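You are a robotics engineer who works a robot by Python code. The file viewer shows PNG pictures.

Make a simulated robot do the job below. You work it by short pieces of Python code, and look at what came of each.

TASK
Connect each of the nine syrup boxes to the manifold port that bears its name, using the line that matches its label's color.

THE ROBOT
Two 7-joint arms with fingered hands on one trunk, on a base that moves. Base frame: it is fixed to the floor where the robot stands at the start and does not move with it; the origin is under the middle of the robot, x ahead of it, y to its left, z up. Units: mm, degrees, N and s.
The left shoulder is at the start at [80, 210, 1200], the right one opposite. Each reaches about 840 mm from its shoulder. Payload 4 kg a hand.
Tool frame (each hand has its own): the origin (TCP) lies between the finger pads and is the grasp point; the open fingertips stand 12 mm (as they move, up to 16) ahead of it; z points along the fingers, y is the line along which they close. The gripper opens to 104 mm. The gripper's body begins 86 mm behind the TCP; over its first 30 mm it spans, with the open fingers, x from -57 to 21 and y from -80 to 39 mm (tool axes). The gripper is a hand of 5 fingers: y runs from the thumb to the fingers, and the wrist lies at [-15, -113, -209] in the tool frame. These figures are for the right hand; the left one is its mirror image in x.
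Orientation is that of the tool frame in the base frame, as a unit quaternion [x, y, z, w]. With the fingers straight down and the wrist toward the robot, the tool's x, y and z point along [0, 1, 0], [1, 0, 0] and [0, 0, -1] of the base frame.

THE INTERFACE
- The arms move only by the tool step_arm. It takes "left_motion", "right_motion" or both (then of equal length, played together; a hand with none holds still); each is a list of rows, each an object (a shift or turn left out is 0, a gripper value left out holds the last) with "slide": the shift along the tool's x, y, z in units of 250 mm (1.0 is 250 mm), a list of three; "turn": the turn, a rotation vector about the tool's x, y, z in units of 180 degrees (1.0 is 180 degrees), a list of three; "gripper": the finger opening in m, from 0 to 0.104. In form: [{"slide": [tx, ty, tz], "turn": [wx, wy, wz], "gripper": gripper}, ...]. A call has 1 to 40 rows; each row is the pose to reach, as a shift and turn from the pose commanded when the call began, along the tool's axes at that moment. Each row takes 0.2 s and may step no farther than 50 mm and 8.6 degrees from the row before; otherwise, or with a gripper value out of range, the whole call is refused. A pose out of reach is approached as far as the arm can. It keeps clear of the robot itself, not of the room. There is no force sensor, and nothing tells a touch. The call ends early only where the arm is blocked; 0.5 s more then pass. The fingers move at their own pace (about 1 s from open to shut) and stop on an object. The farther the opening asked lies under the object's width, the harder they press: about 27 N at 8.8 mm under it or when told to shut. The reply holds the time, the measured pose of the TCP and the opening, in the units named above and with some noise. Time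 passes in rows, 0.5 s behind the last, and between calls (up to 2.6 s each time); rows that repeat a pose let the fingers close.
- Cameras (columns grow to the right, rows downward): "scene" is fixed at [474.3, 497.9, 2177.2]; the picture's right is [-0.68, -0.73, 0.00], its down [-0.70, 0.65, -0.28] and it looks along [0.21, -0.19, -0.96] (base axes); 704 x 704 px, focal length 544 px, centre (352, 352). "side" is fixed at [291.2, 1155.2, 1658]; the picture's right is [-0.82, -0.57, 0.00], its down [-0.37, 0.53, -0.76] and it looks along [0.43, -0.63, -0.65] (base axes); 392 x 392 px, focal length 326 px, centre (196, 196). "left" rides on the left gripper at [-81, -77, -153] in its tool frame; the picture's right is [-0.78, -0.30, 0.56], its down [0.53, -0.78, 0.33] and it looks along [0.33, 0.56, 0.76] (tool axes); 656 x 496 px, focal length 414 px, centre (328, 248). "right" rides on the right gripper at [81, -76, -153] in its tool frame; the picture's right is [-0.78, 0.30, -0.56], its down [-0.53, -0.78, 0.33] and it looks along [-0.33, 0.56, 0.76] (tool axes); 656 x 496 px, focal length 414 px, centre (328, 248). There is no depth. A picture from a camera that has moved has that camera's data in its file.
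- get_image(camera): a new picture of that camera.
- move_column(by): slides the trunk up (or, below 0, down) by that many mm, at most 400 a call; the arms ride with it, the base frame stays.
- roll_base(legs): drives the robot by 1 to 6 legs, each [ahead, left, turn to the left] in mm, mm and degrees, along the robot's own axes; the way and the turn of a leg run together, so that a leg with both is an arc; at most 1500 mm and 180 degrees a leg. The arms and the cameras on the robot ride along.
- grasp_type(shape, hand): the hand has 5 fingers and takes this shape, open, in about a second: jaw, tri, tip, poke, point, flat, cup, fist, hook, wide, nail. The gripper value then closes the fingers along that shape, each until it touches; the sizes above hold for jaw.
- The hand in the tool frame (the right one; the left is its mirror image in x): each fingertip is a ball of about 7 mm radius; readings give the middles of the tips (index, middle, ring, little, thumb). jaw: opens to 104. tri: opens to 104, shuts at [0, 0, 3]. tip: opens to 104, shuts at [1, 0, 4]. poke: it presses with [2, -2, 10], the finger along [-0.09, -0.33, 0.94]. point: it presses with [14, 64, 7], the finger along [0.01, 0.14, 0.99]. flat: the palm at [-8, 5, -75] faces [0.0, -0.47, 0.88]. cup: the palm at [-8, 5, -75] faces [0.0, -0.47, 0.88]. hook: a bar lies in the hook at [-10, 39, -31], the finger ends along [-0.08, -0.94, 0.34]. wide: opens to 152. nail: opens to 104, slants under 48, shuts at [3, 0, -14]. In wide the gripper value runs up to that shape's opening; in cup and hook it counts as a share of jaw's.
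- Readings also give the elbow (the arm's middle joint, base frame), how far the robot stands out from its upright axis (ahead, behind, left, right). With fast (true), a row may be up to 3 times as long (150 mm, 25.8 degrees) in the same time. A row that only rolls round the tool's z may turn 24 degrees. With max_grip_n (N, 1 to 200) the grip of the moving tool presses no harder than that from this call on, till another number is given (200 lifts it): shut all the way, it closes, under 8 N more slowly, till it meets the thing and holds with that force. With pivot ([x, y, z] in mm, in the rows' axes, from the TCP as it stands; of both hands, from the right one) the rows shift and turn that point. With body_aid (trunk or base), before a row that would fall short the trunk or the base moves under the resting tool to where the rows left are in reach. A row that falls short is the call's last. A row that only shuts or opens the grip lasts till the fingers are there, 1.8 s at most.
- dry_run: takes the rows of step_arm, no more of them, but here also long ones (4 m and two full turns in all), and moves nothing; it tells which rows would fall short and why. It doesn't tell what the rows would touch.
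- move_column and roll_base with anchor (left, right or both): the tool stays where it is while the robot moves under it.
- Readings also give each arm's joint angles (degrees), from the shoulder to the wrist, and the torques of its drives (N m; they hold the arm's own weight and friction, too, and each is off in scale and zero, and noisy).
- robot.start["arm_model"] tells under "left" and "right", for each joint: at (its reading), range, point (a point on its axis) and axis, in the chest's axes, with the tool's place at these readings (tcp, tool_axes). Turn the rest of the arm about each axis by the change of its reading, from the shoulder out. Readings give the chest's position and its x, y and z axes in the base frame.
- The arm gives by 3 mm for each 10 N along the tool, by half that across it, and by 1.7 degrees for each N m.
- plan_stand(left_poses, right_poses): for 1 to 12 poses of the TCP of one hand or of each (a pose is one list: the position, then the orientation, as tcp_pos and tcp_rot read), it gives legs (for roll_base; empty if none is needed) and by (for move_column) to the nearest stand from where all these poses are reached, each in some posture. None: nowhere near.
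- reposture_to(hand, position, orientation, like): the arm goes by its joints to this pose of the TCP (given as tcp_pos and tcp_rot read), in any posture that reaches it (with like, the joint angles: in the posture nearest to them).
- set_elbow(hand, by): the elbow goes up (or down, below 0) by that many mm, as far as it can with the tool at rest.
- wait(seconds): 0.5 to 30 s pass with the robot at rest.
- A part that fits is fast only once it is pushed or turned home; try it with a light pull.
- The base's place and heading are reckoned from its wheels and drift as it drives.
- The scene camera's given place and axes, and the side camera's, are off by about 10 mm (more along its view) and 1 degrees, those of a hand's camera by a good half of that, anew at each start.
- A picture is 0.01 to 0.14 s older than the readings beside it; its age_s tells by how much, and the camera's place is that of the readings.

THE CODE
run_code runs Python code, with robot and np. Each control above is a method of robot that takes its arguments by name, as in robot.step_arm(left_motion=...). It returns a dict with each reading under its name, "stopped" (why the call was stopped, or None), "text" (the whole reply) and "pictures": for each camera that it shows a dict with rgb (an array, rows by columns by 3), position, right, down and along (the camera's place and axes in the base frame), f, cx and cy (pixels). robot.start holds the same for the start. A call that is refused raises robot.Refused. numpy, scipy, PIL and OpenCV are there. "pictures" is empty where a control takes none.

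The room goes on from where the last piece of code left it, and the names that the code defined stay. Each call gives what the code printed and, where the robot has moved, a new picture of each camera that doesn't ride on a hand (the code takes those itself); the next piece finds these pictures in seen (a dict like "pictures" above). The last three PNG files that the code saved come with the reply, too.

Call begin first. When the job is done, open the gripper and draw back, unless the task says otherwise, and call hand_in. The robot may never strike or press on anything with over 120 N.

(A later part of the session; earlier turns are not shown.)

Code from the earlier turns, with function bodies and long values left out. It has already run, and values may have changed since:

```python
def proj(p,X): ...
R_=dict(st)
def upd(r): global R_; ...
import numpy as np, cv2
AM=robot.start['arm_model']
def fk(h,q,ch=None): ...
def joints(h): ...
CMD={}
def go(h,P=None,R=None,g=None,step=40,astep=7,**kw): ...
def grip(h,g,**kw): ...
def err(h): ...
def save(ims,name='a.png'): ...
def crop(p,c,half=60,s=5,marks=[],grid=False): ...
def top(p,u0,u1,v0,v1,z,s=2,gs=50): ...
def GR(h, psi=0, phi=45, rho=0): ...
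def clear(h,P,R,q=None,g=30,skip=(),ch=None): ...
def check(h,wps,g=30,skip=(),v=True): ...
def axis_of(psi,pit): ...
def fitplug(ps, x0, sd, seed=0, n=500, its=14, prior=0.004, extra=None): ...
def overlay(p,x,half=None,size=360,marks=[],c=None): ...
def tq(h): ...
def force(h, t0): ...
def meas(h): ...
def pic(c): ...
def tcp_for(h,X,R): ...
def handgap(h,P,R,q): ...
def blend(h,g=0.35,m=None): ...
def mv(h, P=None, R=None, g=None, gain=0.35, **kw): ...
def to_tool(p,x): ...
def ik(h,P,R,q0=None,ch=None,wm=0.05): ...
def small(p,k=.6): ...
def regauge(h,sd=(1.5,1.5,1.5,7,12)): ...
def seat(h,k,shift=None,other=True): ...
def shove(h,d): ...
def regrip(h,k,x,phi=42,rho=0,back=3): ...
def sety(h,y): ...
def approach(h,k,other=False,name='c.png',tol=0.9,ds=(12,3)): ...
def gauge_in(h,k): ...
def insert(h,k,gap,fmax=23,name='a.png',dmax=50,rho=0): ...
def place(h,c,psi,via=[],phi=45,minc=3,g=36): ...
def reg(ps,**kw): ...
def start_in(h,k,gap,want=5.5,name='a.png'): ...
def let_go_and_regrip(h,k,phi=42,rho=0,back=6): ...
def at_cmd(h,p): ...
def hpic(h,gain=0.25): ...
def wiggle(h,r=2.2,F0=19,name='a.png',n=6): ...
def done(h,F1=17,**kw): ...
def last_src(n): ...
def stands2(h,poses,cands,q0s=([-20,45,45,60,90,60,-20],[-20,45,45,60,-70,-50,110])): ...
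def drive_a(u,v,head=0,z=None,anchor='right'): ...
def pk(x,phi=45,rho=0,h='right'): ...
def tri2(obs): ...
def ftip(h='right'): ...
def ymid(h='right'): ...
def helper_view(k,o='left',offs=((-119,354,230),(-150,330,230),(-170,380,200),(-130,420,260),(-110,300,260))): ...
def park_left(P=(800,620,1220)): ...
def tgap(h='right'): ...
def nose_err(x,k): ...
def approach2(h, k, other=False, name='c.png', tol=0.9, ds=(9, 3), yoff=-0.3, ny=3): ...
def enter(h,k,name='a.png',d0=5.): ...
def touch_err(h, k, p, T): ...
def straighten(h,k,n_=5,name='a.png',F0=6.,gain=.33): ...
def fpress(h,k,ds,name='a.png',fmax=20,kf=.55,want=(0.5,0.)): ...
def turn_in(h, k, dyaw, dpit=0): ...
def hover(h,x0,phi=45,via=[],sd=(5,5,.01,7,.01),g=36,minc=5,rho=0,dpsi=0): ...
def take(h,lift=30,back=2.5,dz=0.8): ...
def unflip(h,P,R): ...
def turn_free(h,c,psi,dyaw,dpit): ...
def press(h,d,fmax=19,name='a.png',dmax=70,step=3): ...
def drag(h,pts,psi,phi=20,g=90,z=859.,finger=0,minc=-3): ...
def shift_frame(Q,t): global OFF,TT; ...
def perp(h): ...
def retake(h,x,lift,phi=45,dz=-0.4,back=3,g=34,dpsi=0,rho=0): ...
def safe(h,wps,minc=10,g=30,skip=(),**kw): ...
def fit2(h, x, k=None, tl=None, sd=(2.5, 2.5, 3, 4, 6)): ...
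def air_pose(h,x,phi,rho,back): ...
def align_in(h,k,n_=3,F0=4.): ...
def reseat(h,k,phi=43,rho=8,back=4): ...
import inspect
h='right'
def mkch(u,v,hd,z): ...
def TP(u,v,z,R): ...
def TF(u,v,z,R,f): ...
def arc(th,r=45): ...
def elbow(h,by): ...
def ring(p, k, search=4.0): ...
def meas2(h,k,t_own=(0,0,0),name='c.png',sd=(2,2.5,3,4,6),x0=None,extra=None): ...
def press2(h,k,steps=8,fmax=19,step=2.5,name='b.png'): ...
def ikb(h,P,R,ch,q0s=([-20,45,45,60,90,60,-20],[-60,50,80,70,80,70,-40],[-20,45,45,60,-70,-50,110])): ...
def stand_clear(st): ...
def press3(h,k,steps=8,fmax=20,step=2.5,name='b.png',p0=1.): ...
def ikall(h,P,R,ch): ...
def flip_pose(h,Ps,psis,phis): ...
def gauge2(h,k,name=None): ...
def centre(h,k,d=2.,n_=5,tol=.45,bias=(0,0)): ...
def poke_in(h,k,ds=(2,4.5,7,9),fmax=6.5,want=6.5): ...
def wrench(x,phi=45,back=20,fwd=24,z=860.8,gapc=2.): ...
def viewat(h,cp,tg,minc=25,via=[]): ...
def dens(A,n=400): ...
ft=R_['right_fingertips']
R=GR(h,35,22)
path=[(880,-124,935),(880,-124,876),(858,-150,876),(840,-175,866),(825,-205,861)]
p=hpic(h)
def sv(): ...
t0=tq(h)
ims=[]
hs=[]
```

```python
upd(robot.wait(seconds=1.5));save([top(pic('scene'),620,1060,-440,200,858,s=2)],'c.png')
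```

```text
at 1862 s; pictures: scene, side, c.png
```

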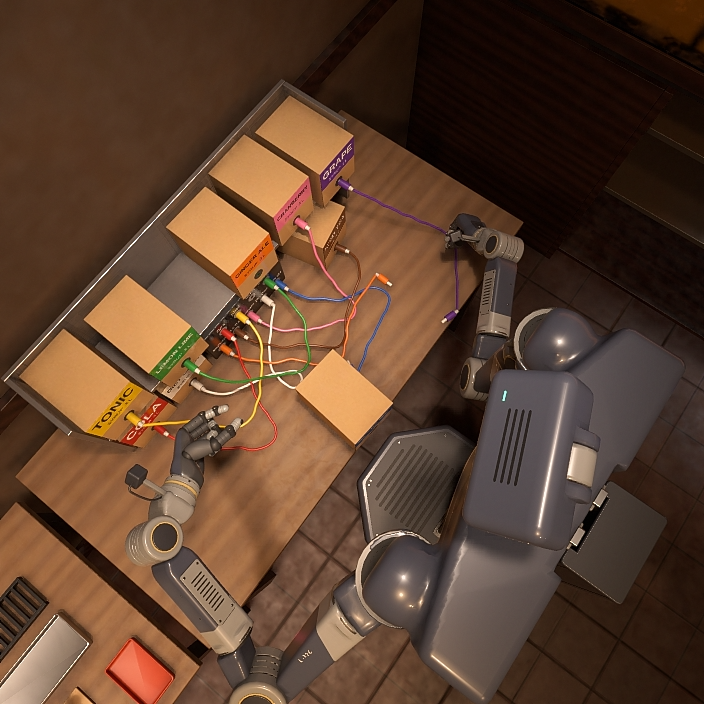

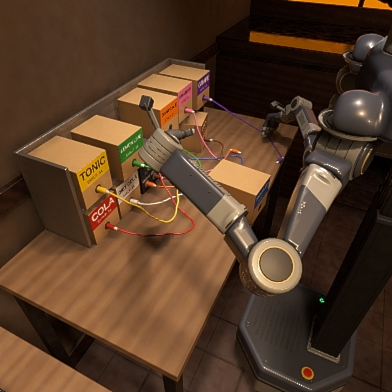

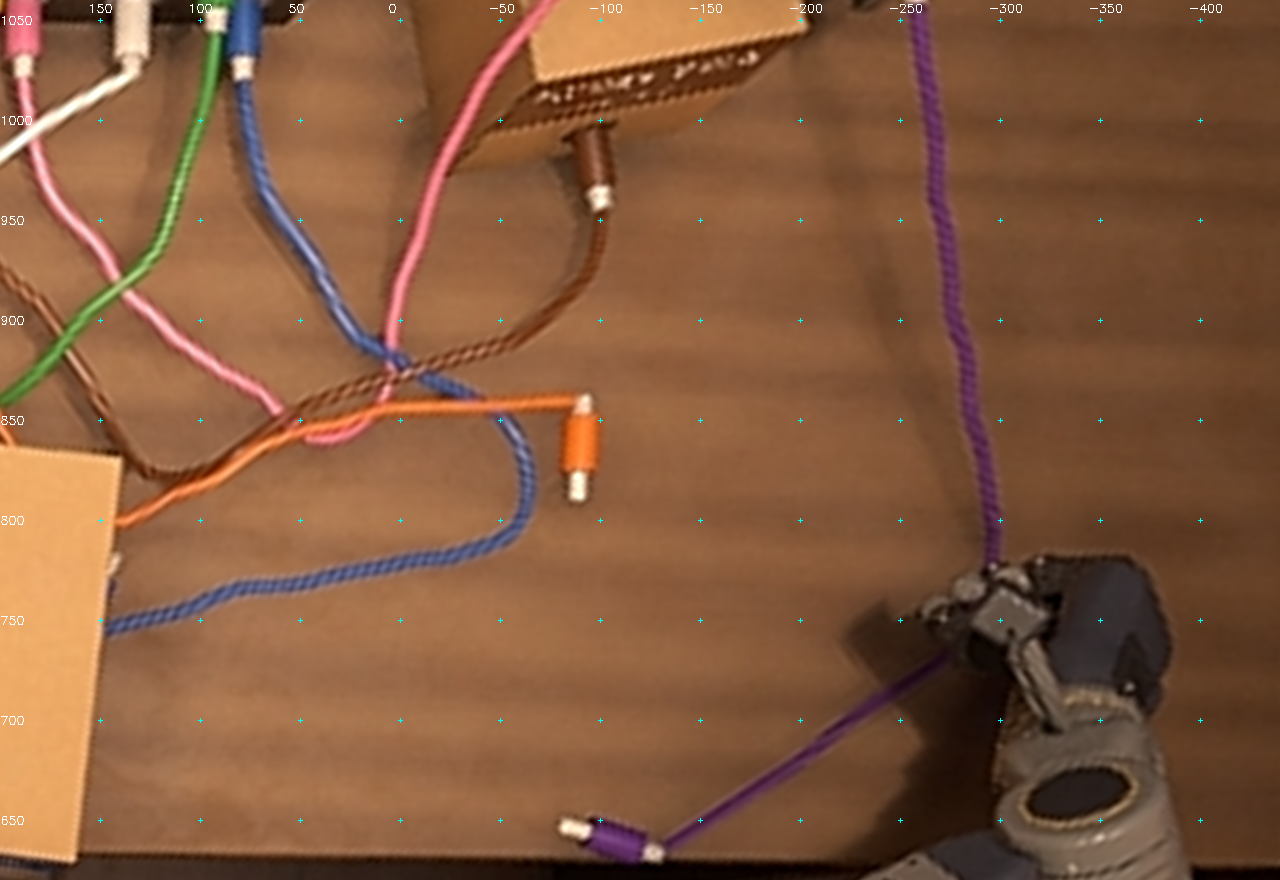

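```python
def sv(): return top(pic('scene'),600,900,-440,0,858,s=1.2)
ims=[]
for c in[(778,-298,861.5),(792,-318,861.5),(806,-338,861.5)]:
    go(h,TP(*c,R),R,step=2.5);upd(robot.wait(seconds=.5));print(force(h,t0));ims.append(sv())
save(ims,'c.png')
```

```text
[-1.8 -2.9 -1.8]
[ 0.3 -3.6 -1.3]
[ 1.3 -6.  -1.9]
at 1871 s; pictures: scene, side, c.png
```

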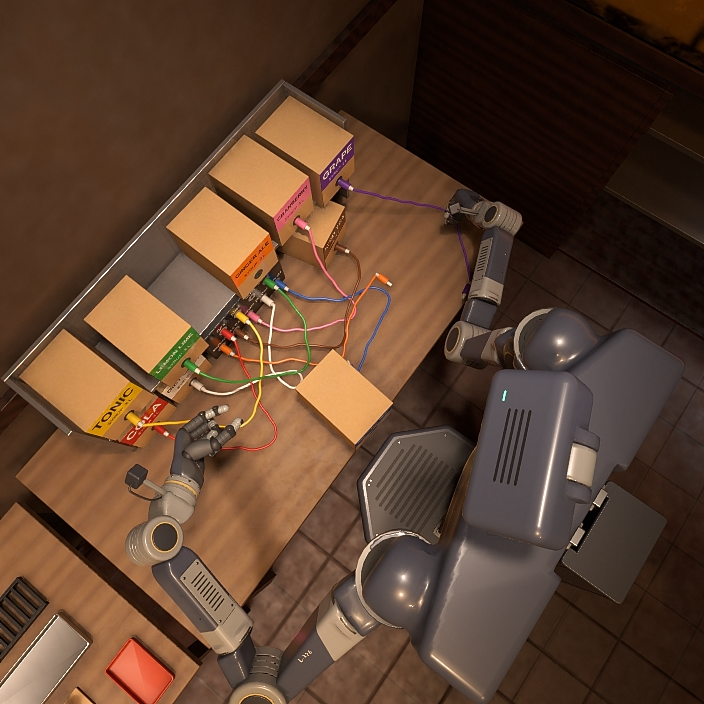

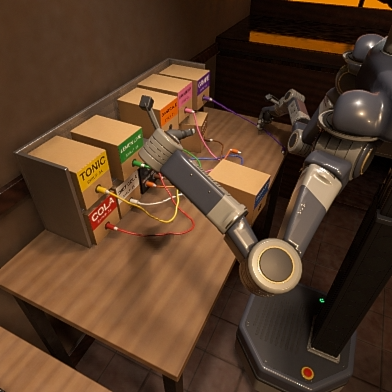

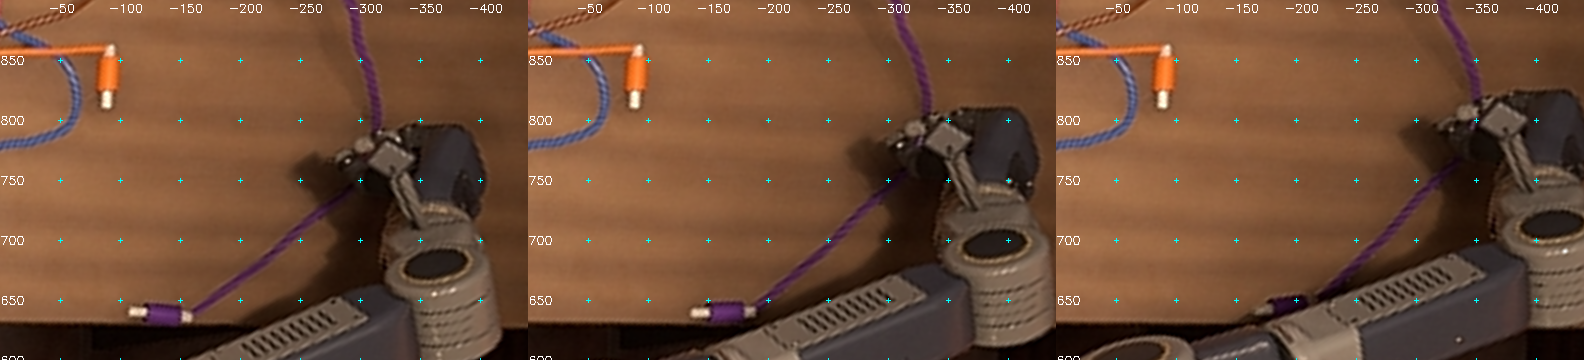

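```python
print(R_['left_shape'],R_['left_gripper_width'],R_['left_fingertips'],meas('left')[0],joints('left'))
nose_=np.array([640,-172,858.])
PL=[(tcp_for('left',nose_,GR('left',-75,45)),GR('left',-75,45)),(tcp_for('left',np.array([725,-40,858.]),GR('left',-95,45)),GR('left',-95,45))]
PR=[CMD['right'],(tcp_for('right',np.array([723,-62,858.]),GR('right',85,45)),GR('right',85,45))]
for st in[(230,-60,0,1290),(270,-60,0,1290),(230,0,0,1290),(270,0,0,1260),(200,-100,0,1290)]:
    ch=mkch(*st);out=[]
    for hh,PP,q0 in(('left',PL,[20,20,-30,90,0,-50,-20]),('right',PR,joints('right'))):
        for P,R1 in PP:
            q,e,m_=ik(hh,P,R1,q0,ch);out.append('%s %.1f/%d el %s c%d'%(hh[0],e,m_,np.round(fk(hh,q,ch)[2][3]),clear(hh,P,R1,q,20,skip=('table',),ch=ch)[0]))
            if hh=='left' and st==(230,-60,0,1290): print(q)
    print(st,' | '.join(out))
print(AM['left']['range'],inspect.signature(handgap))
```

```text
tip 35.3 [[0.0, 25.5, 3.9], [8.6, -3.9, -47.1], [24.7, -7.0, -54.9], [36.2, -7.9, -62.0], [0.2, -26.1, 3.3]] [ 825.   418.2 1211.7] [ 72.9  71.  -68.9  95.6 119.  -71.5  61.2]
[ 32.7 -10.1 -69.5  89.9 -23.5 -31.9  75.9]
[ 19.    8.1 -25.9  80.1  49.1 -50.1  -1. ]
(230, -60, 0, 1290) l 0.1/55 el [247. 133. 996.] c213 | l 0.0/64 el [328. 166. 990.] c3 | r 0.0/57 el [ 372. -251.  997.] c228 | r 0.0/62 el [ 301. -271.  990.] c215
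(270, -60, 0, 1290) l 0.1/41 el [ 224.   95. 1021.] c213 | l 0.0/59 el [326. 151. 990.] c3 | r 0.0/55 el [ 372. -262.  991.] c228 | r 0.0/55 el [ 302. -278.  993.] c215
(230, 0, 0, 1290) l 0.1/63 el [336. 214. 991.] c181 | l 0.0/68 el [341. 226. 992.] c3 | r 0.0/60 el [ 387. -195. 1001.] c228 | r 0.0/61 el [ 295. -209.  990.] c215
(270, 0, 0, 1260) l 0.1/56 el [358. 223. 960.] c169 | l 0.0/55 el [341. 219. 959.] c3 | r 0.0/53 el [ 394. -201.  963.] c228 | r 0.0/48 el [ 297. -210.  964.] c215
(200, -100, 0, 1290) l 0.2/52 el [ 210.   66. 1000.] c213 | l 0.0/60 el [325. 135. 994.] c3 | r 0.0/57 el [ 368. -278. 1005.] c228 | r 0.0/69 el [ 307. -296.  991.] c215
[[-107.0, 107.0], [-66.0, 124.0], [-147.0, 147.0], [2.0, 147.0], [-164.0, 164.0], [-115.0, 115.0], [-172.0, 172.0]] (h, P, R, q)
at 1871 s; pictures: none, as the robot has not moved
```

```python
P_before=meas('right')[0];ch=mkch(230,-40,0,1290);q=joints('left');P,R1,pts=fk('left',q,ch);print(P,pts[3],clear('left',P,R1,q,40,ch=ch))
drive_a(230,-40,0,None,anchor='right');print(P_before,meas('right')[0],meas('left')[0])
save([top(pic('scene'),600,900,-440,200,858,s=2)],'c.png')
```

```text
[ 689.8  138.  1213.3] [ 372.1  444.3 1185.1] (185.6, 'sour', 10)
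None
chest [ 230.3  -39.6 1291.4] 0.6 hand [ 804.2 -337.9  863.2] [-12.7  16.8  27.5  81.8 -19.  -55.8  50.9]
[ 804.4 -336.6  864.1] [ 804.2 -337.9  863.2] [ 689.2  142.6 1212.2]
at 1878 s; pictures: scene, side, c.png
```

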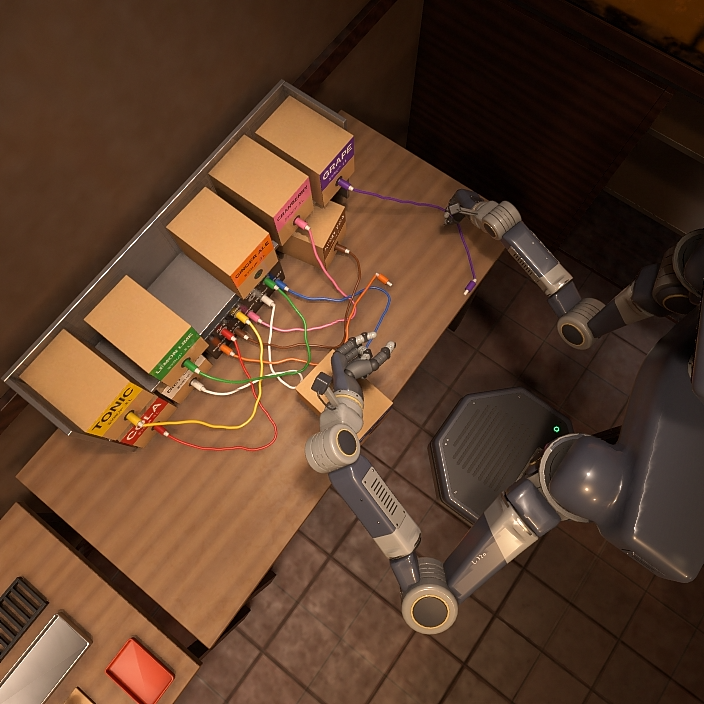

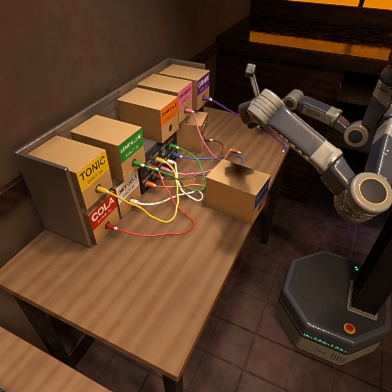

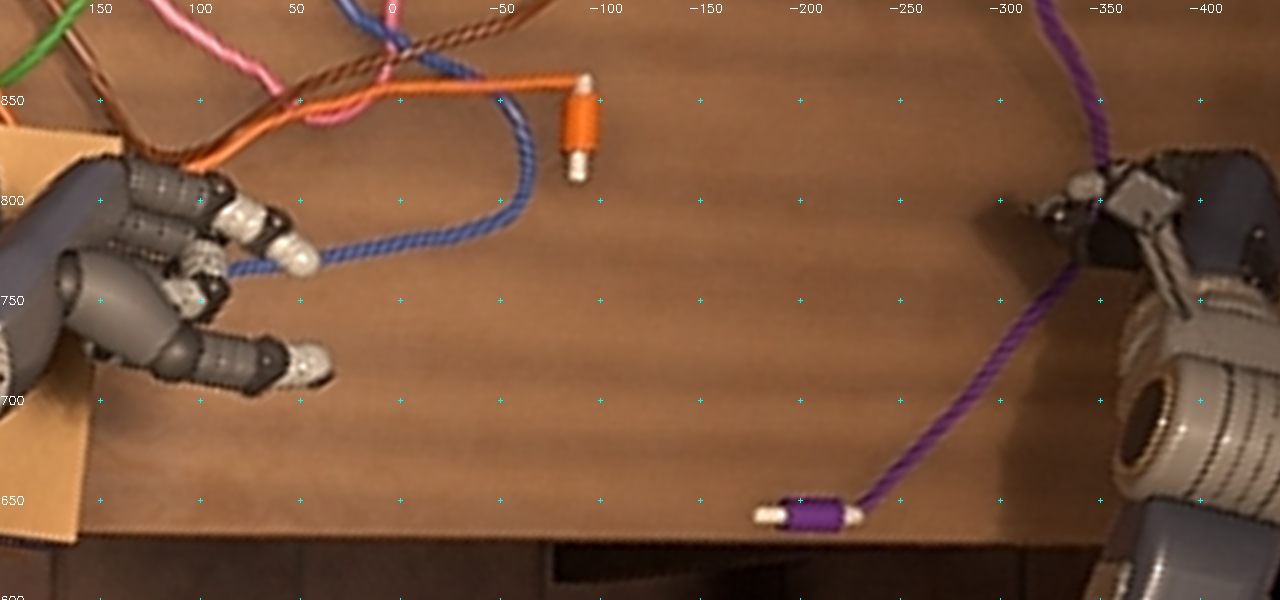

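```python
L='left';RL=GR(L,-90,45)
safe(L,[(np.array([660,-20,1090.]),GR(L,-60,60)),(np.array([645,-130,960.]),GR(L,-85,47)),(tcp_for(L,np.array([642,-184,858.]),RL)+[0,20,42],RL)],minc=15,g=30);blend(L,.7);print(joints(L),handgap(L,*CMD[L],joints(L)))
grip(L,26);p=hpic(L);x,s=fitplug([p],[642,-207,858,90,0],(10,10,.01,8,.01));print(x,s,ftip(L));save([overlay(p,x),p],'b.png')
```

```text
check left clear (35.2, 'table', 1, array([ 642. , -161.2,  901.4])) margin 15 ikerr 0.0 qend [  36.4   27.6 -100.8   94.2   -1.5  -38.7   94.4]
[  32.5   38.  -107.5   94.7   -5.6  -39.5  112.1] 94.72197243385645
[ 644.2 -214.   858.    87.6   -0. ] 0.4596032060577836 (array([-0.1, 16.2,  3.2]), array([  0.1, -16.6,   2.2]), 23.4)
at 1883 s; pictures: scene, side, b.png
```

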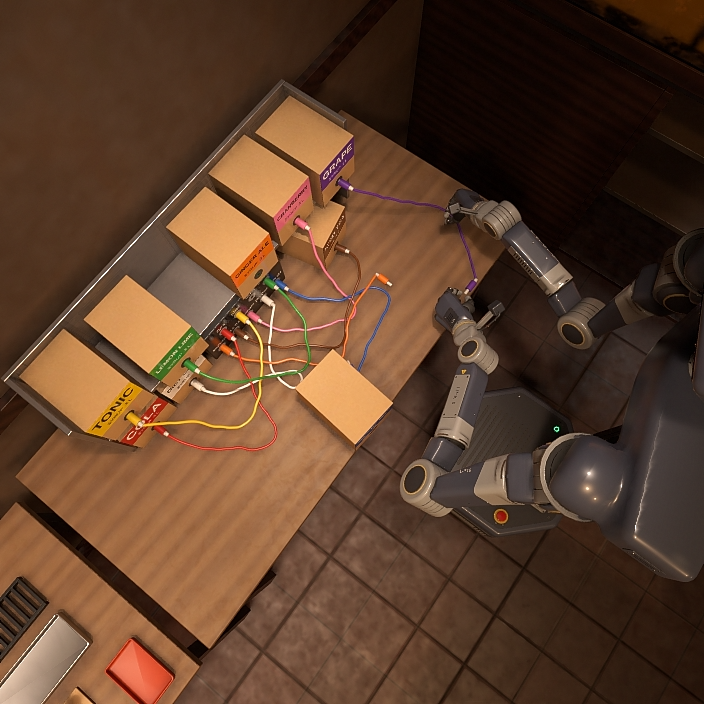

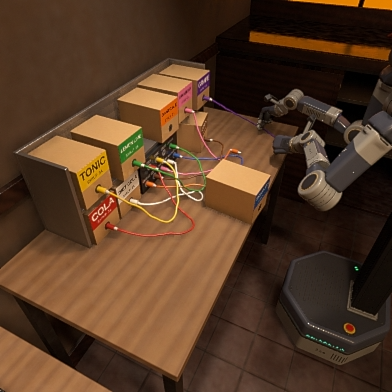

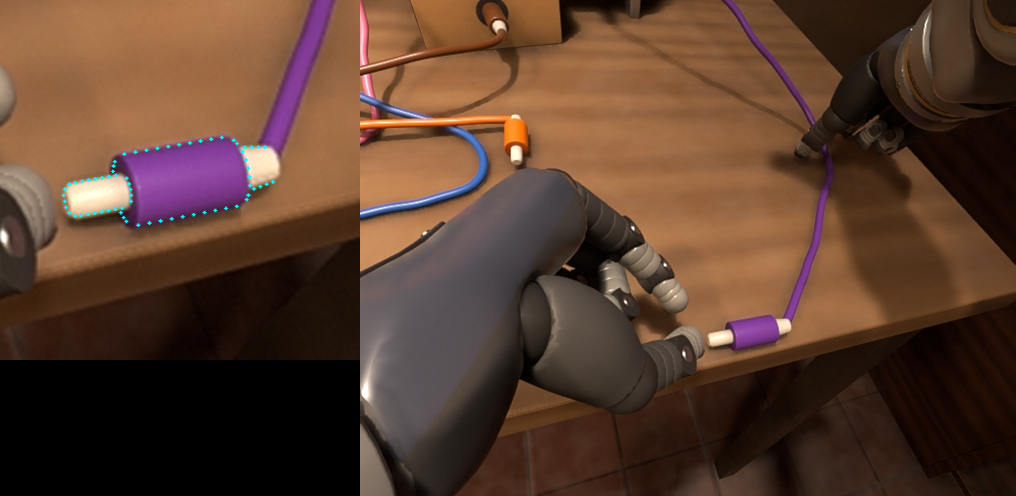

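```python
a=axis_of(x[3],0);RL=GR(L,x[3]-180,45);ft=R_['left_fingertips'];fl=np.array([-.6,0,3.2])
def TLp(c,R1): return np.array(c,float)-R1@fl
c=x[:3]+a*22.5;mv(L,TLp(c+a*4+[0,0,18],RL),RL,step=10);p=hpic(L);x2,s=fitplug([p],x,(2,2,.01,3,.01));print(x2,s);x=x*.3+x2*.7;a=axis_of(x[3],0);c=x[:3]+a*22.5
mv(L,TLp(c+[0,0,7],RL),RL,step=6);t0L=tq(L);go(L,TLp(c+[0,0,.6],RL),RL,step=3);print(force(L,t0L),err(L)[0]);p1=pic(L);x1,s=fitplug([p1],x,(2,2,.01,3,.01));print('nose in tool',to_tool(p1,np.r_[x1[:3]+a*22.5,x1[3:]])[0],s)
grip(L,0,max_grip_n=14);print(tgap(L),ftip(L));p2=pic(L);x2,s=fitplug([p2],x1,(2,2,.5,5,5));print(x2,s)
save([overlay(p1,x1,size=400),overlay(p2,x2,size=400)],'b.png')
```

```text
[ 644.  -214.1  858.    88.    -0. ] 0.3868533220824222
[ 1.  -3.  -4.2] [-0.6  0.3  1.3]
nose in tool [-0.   0.2  4.4] 0.43196785116279635
15.9 (array([-1.3,  7. ,  4. ]), array([ 0.4, -8.9,  2.4]), 3.8)
[ 642.3 -215.7  857.9   89.8    0.2] 0.3845967322884744
at 1888 s; pictures: scene, side, b.png
```

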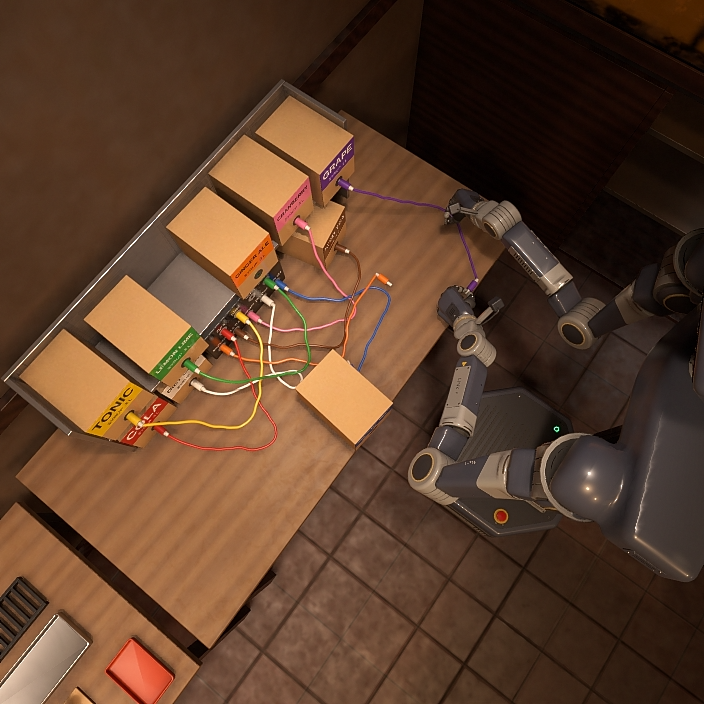

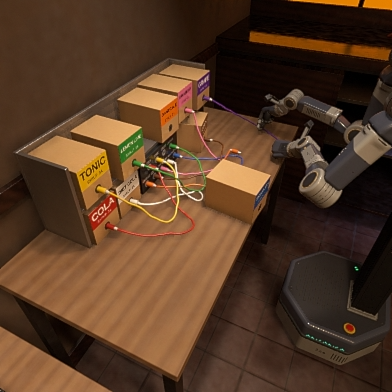

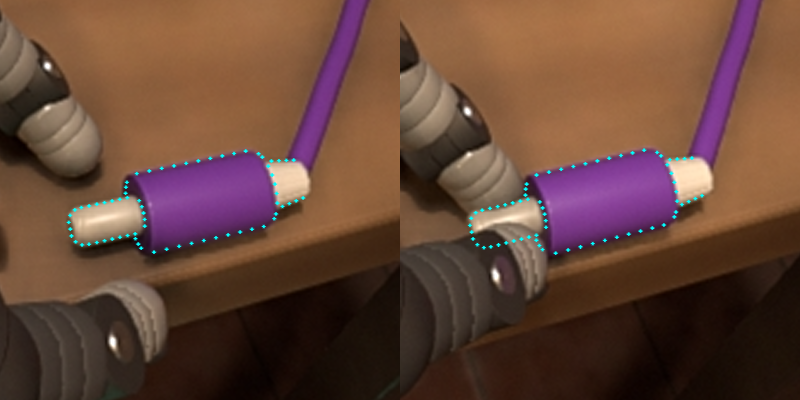

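```python
h='right';R=CMD[h][1]
go(h,CMD[h][0]+[12,55,2],step=5);go(h,CMD[h][0]+[5,25,50],step=6);go(h,CMD[h][0]+[-30,-40,70],step=10);blend(h,.5);print(tgap(L),ftip(L));p1=pic(L)
go(L,CMD[L][0]+[30,15,2],step=4);p2=pic(L);print(tgap(L),ftip(L))
save([small(p1),small(p2)],'b.png');save([top(pic('scene'),600,1000,-440,100,858,s=2)],'c.png')
```

```text
17.2 (array([-1.9,  7. ,  4.1]), array([ -1.2, -10.2,   3.1]), 2.9)
9.6 (array([-3. , -0.1,  2.3]), array([ 0.1, -9.7,  3. ]), 1.0)
at 1898 s; pictures: scene, side, b.png, c.png
```

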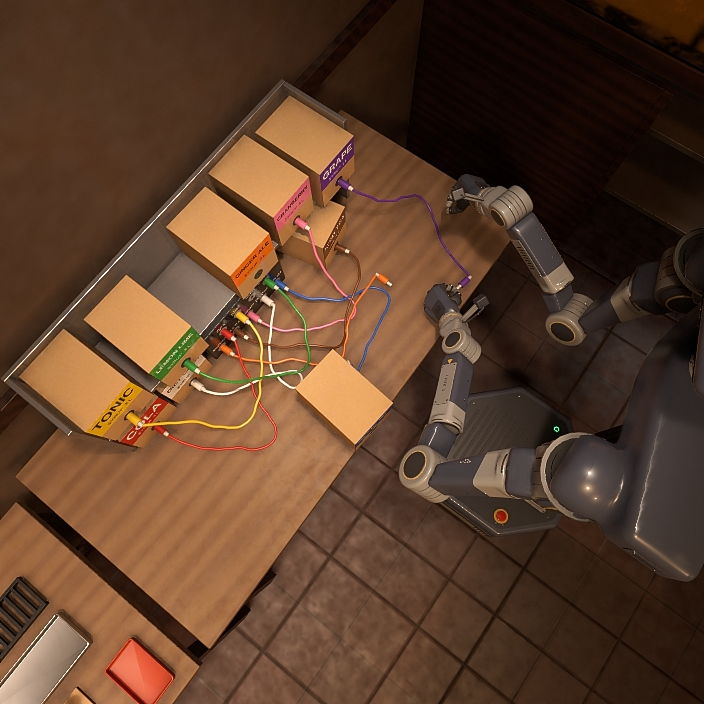

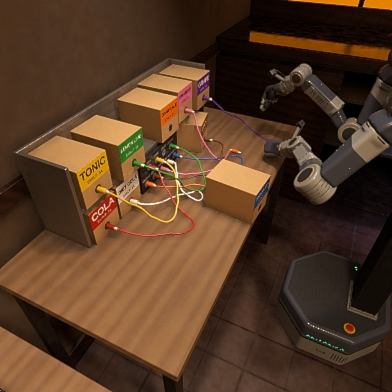

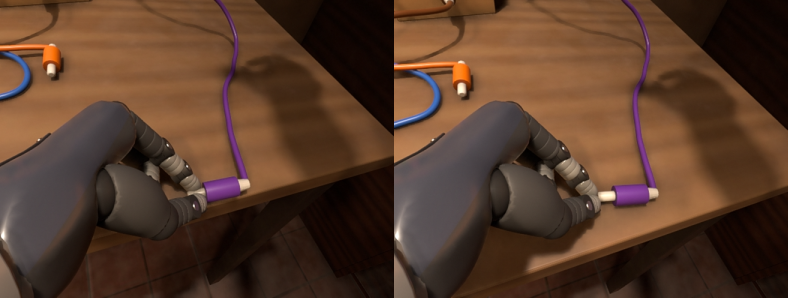

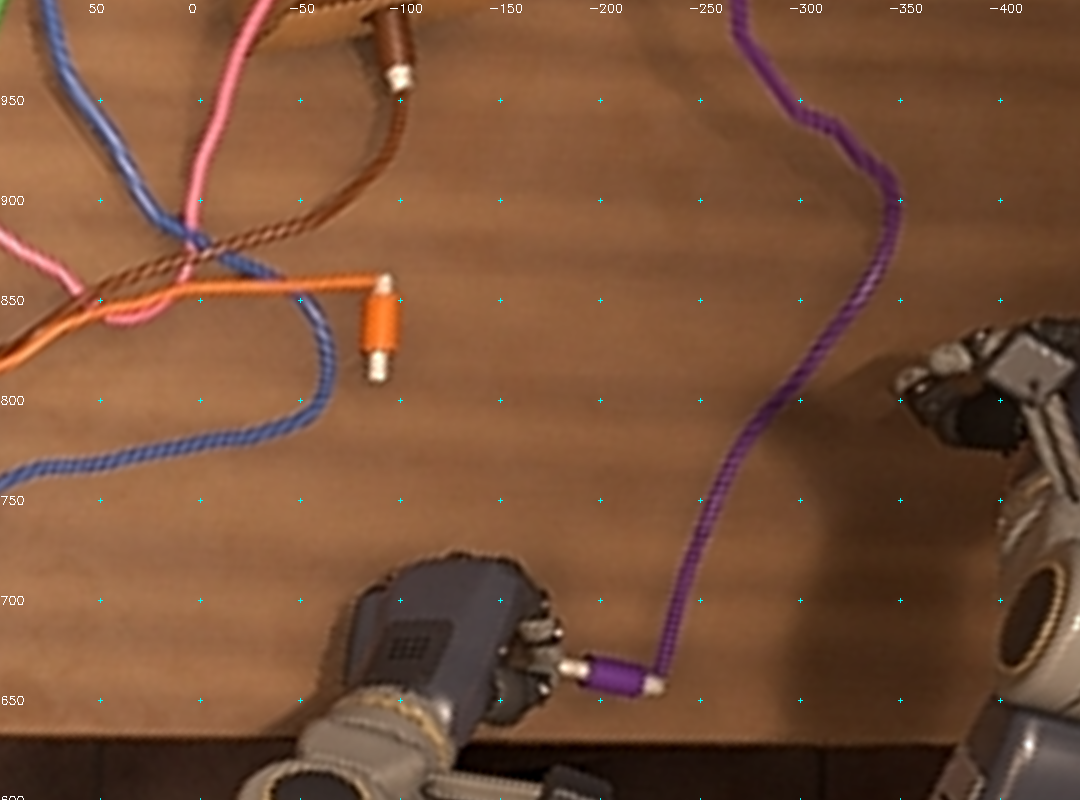

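```python
go(L,CMD[L][0]+[2,14,3],step=3);p1=pic(L);x,s=fitplug([p1],[664,-212,858,78,0],(6,6,.01,8,.01));print(x,s)
go(L,CMD[L][0]+[0,30,50],step=10);grip(L,34,max_grip_n=200)
safe(L,[(np.array([660,30,1080.]),GR(L,-60,60))],minc=15);blend(L,.6)
save([top(pic('scene'),600,900,-440,100,858,s=2)],'c.png')
grip(h,30);ok=hover(h,x[:4],45,via=[(np.array([720,-290,960.]),GR(h,60,40))],g=30,sd=(4,4,.01,6,.01));print(ok,joints(h),fk(h,joints(h))[2][3])
```

```text
[ 663.9 -212.7  858.    78.9    0. ] 0.44624577389216763
check left clear (76.8, 'table', 1, array([ 674.2, -103.2,  942.9])) margin 15 ikerr 0.0 qend [  79.6   44.1 -117.1  132.4   -5.1  -53.3  119. ]
check right clear (35.2, 'table', 1, array([ 659.1, -237.1,  901.4])) margin 39 ikerr 0.0 qend [  8.5  -7.5  19.5 101.8  52.3 -67.8  -8.4]
check right clear (13.2, 'table', 1, array([ 663.9, -221.4,  879.4])) margin 49 ikerr 0.0 qend [ -6.2  -9.5  27.9  98.3  53.7 -59.9  -7.7]
hover [ 665.6 -212.8  858.    78.6    0. ] 0.44 [ 664.  -212.5  858.    78.3   -0. ] 0.44 clear (305.5, 'tea', 3)
True [ -8.6 -10.1  30.   98.8  54.4 -59.7  -7.7] [ 238.  -251.7  997.7]
at 1908 s; pictures: scene, side, c.png, a.png
```

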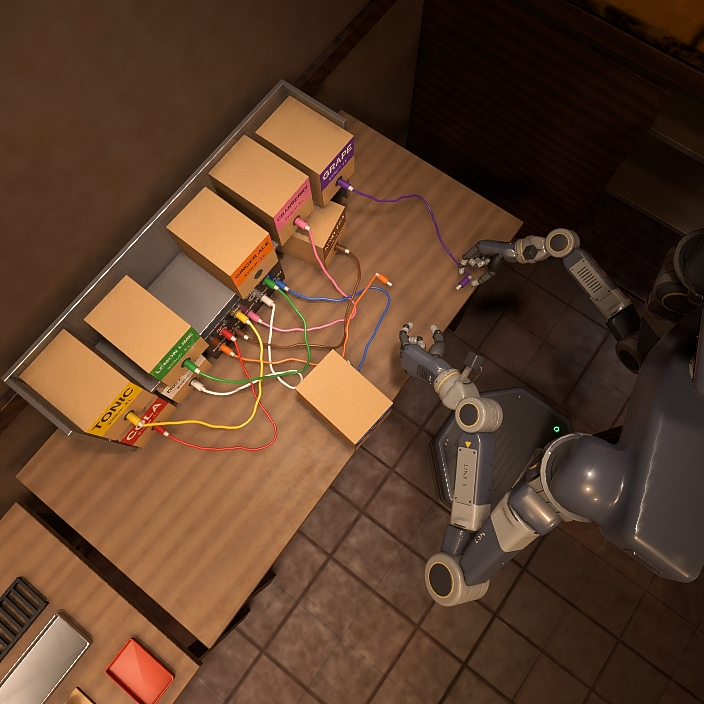

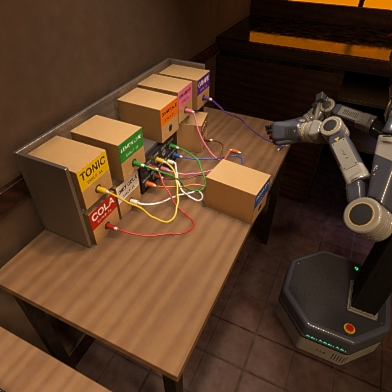

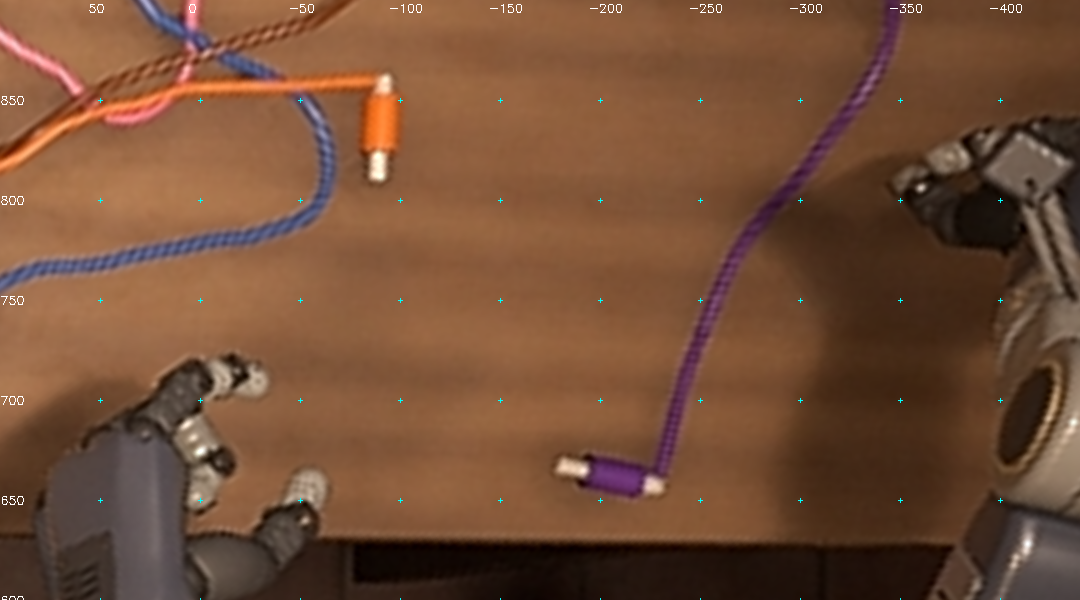

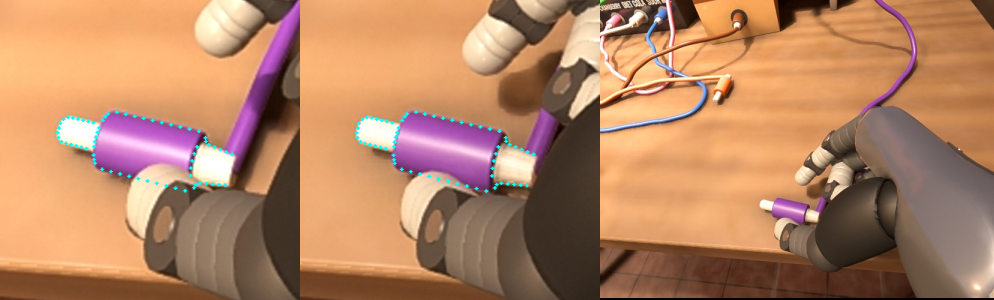

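```python
take(h,lift=18,back=4,dz=0.6);print('perp',perp(h),ftip())
```

```text
down [ 1.4 -1.8  1.4] [ 2.5  1.7 -2.9]
shut gap 30.9 (array([ 0.3, 14.1,  4.6]), array([  1.4, -16.8,   2.5]), 19.0)
   up, gap 24.6
y raw -2.6 tips -1.3 gap 25.7 (array([ 1. , 11.5,  3.9]), array([  1. , -14.2,   2.7]), 11.5)
held T [ 3.8 -1.9  6.2] (43.6, -2.0) score 0.43
perp 0.16471078317877003 (array([ 1. , 11.5,  3.9]), array([  1. , -14.2,   2.7]), 11.5)
at 1912 s; pictures: scene, side, a.png
```

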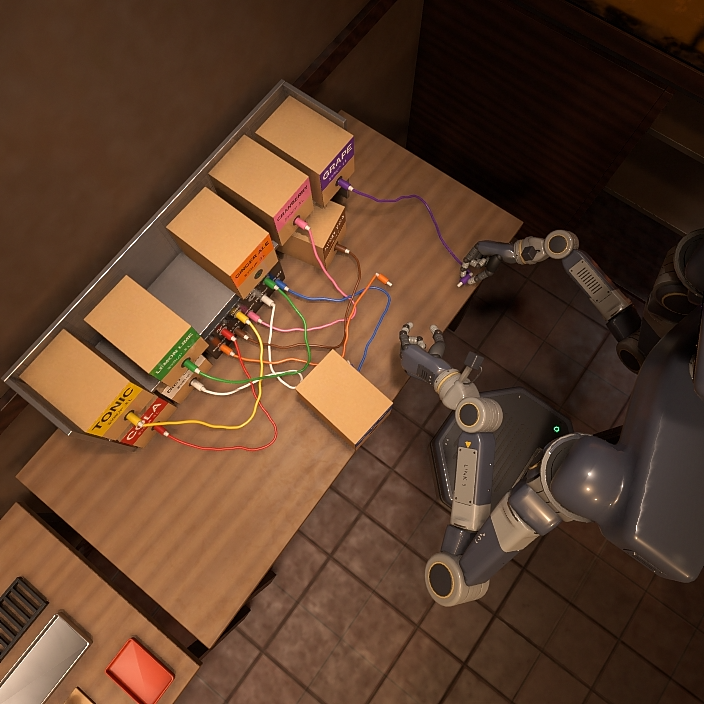

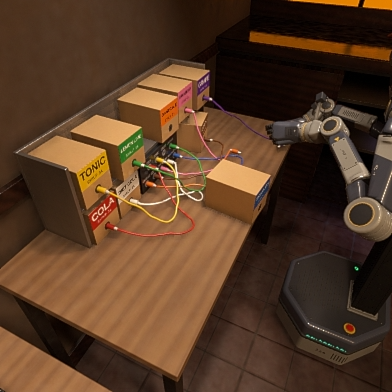

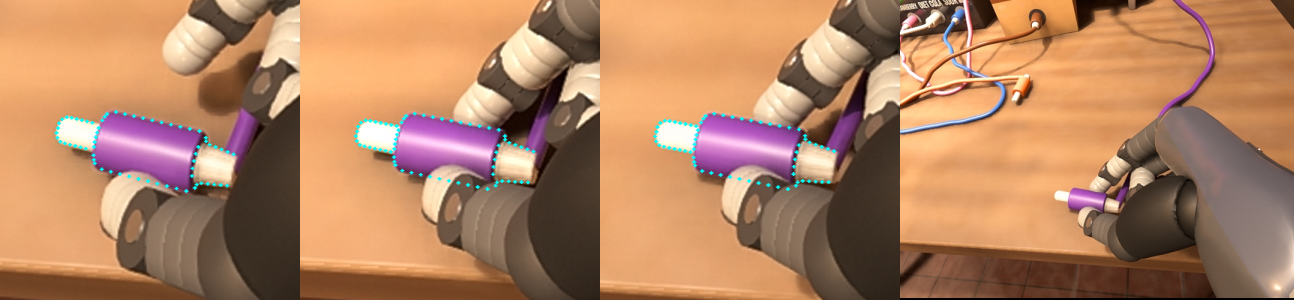

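```python
k='m_grape'
safe(L,[(np.array([680,200,1180.]),GR(L,-40,70)),(np.array([690,330,1230.]),GR(L,-30,70))],minc=25);blend(L,.6);print(joints(L))
def carry(wps,phi=45,minc=10):
    ims=[]
    for P,psi in wps:
        safe(h,[(np.array(P,float),GR(h,psi,phi))],g=14,step=12,astep=4,minc=minc);blend(h,.3)
        sety(h,ymid(h)-.3);o,p=regauge(h);ims.append(o);print('gap %.1f perp %.1f'%(tgap(h),perp(h)),joints(h))
        if tgap(h)<22.5: break
    save(ims+[small(p)],'b.png');return p
p=carry([((705,-70,935),75),((790,30,1020),58)])
```

```text
check left clear (106.2, 'sour', 12, array([ 663.8,   64.1, 1099.3])) margin 0 ikerr 5.8 qend [107.  106.2 -98.6 128.6  11.1 -27.1 172. ]
Traceback (most recent call last):
  File "code353", line 2, in <module>
    safe(L,[(np.array([680,200,1180.]),GR(L,-40,70)),(np.array([690,330,1230.]),GR(L,-30,70))],minc=25);blend(L,.6);print(joints(L))
    ~~~~^^^^^^^^^^^^^^^^^^^^^^^^^^^^^^^^^^^^^^^^^^^^^^^^^^^^^^^^^^^^^^^^^^^^^^^^^^^^^^^^^^^^^^^^^^^^^^^
RuntimeError: path not clear
at 1912 s; pictures: none, as the robot has not moved
```

```python
print(joints(L),fk(L,joints(L))[2][3])
elbow(L,-200)
for P,psi,ph in[((700,280,1200),-50,70),((720,300,1200),-60,80),((740,300,1200),-70,80),((760,320,1200),-45,60)]:
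    print(P,psi,ph);check(L,[(np.array(P,float),GR(L,psi,ph))])
```

```text
[  79.4   46.2 -118.6  133.1   -6.7  -53.1  122. ] [ 325.5  392.3 1089.2]
elbow None [ 101.5   25.4 -126.1  133.     1.5  -51.9   91.3] [ 258.9  302.1 1024.2]
(700, 280, 1200) -50 70
check left clear (102.3, 'sour', 12, array([ 664.6,   61.1, 1093.5])) margin 2 ikerr 0.0 qend [ 104.9   96.5 -102.1  120.    41.5   -3.4  126.4]
(720, 300, 1200) -60 80
check left clear (99.0, 'sour', 10, array([ 674.6,   97.4, 1108.7])) margin 8 ikerr 0.0 qend [  96.7  100.1 -113.7  103.6   44.3   25.3  128.8]
(740, 300, 1200) -70 80
check left clear (98.6, 'sour', 10, array([ 679.6,   97.4, 1108.7])) margin 13 ikerr 0.0 qend [  86.8  103.1 -118.8   90.8   38.    39.7  138.7]
(760, 320, 1200) -45 60
check left clear (101.1, 'sour', 10, array([ 681.8,   94.3, 1105.4])) margin 14 ikerr 0.0 qend [ 86.9  59.8 -65.  108.7  61.3 -54.2  74.7]
at 1913 s; pictures: scene, side
```

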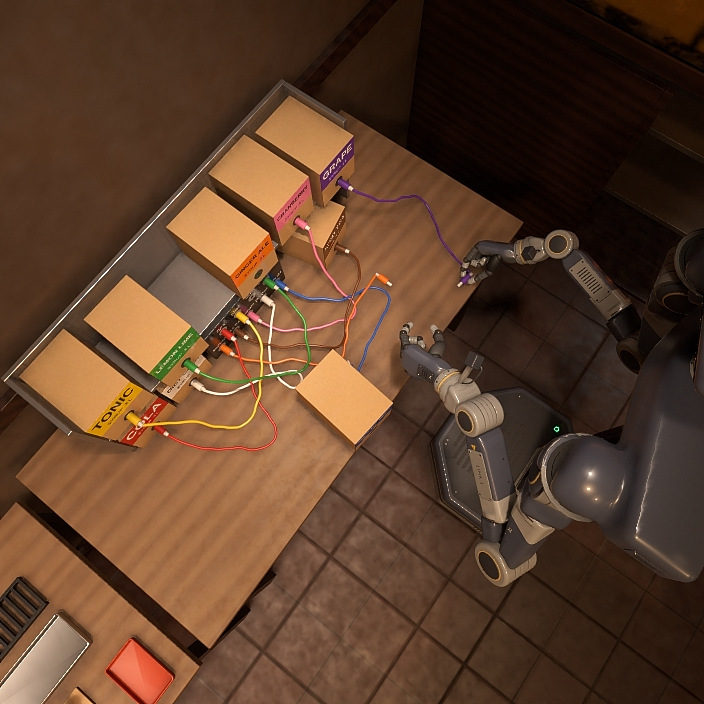

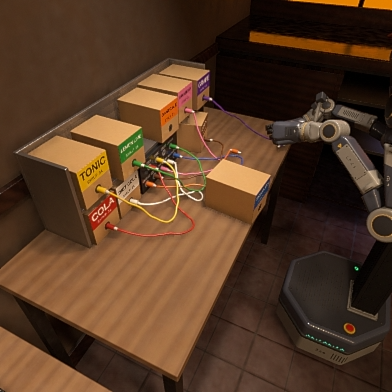

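```python
safe(L,[(np.array([750,320,1200.]),GR(L,-45,56))],minc=25);blend(L,.6);print(joints(L))
def carry(wps,phi=45,minc=10):
    ims=[]
    for P,psi in wps:
        safe(h,[(np.array(P,float),GR(h,psi,phi))],g=14,step=12,astep=4,minc=minc);blend(h,.3)
        sety(h,ymid(h)-.3);o,p=regauge(h);ims.append(o);print('gap %.1f perp %.1f'%(tgap(h),perp(h)),joints(h))
        if tgap(h)<22.5: break
    save(ims+[small(p)],'b.png');return p
p=carry([((705,-70,935),75),((790,30,1020),58)])
```

```text
check left clear (102.0, 'sour', 10, array([ 679.6,   94.3, 1105.4])) margin 14 ikerr 0.0 qend [ 85.7  59.6 -61.8 110.2  60.1 -60.8  73.7]
[ 86.4  60.6 -62.8 110.2  61.  -59.6  74.2]
check right clear (23.3, 'table', 1, array([ 672.4, -189.3,  889.5])) margin 42 ikerr 0.0 qend [-11.   -3.2  -1.1 104.9  17.1 -48.5  38.5]
gauge T [ 3.6 -1.5  7. ] (43.1, -1.5) score 0.41 w 12.0 x [704.9 -62.9 933.4  76.6   1.9]
gap 25.4 perp 1.0 [-18.9  -3.9   6.5 105.7  17.4 -48.3  38.7]
check right clear (90.7, 'table', 1, array([725.8, -45.4, 956.9])) margin 43 ikerr 0.0 qend [-28.8  24.2  -6.1  91.9 -19.9 -64.9  83.9]
gauge T [ 3.7 -1.5  7.3] (42.9, -1.0) score 0.4 w 11.9 x [ 793.    37.3 1016.4   59.1    2.2]
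gap 25.5 perp 1.1 [-32.4  23.5  -1.7  92.5 -20.7 -64.1  82.7]
at 1923 s; pictures: scene, side, b.png
```

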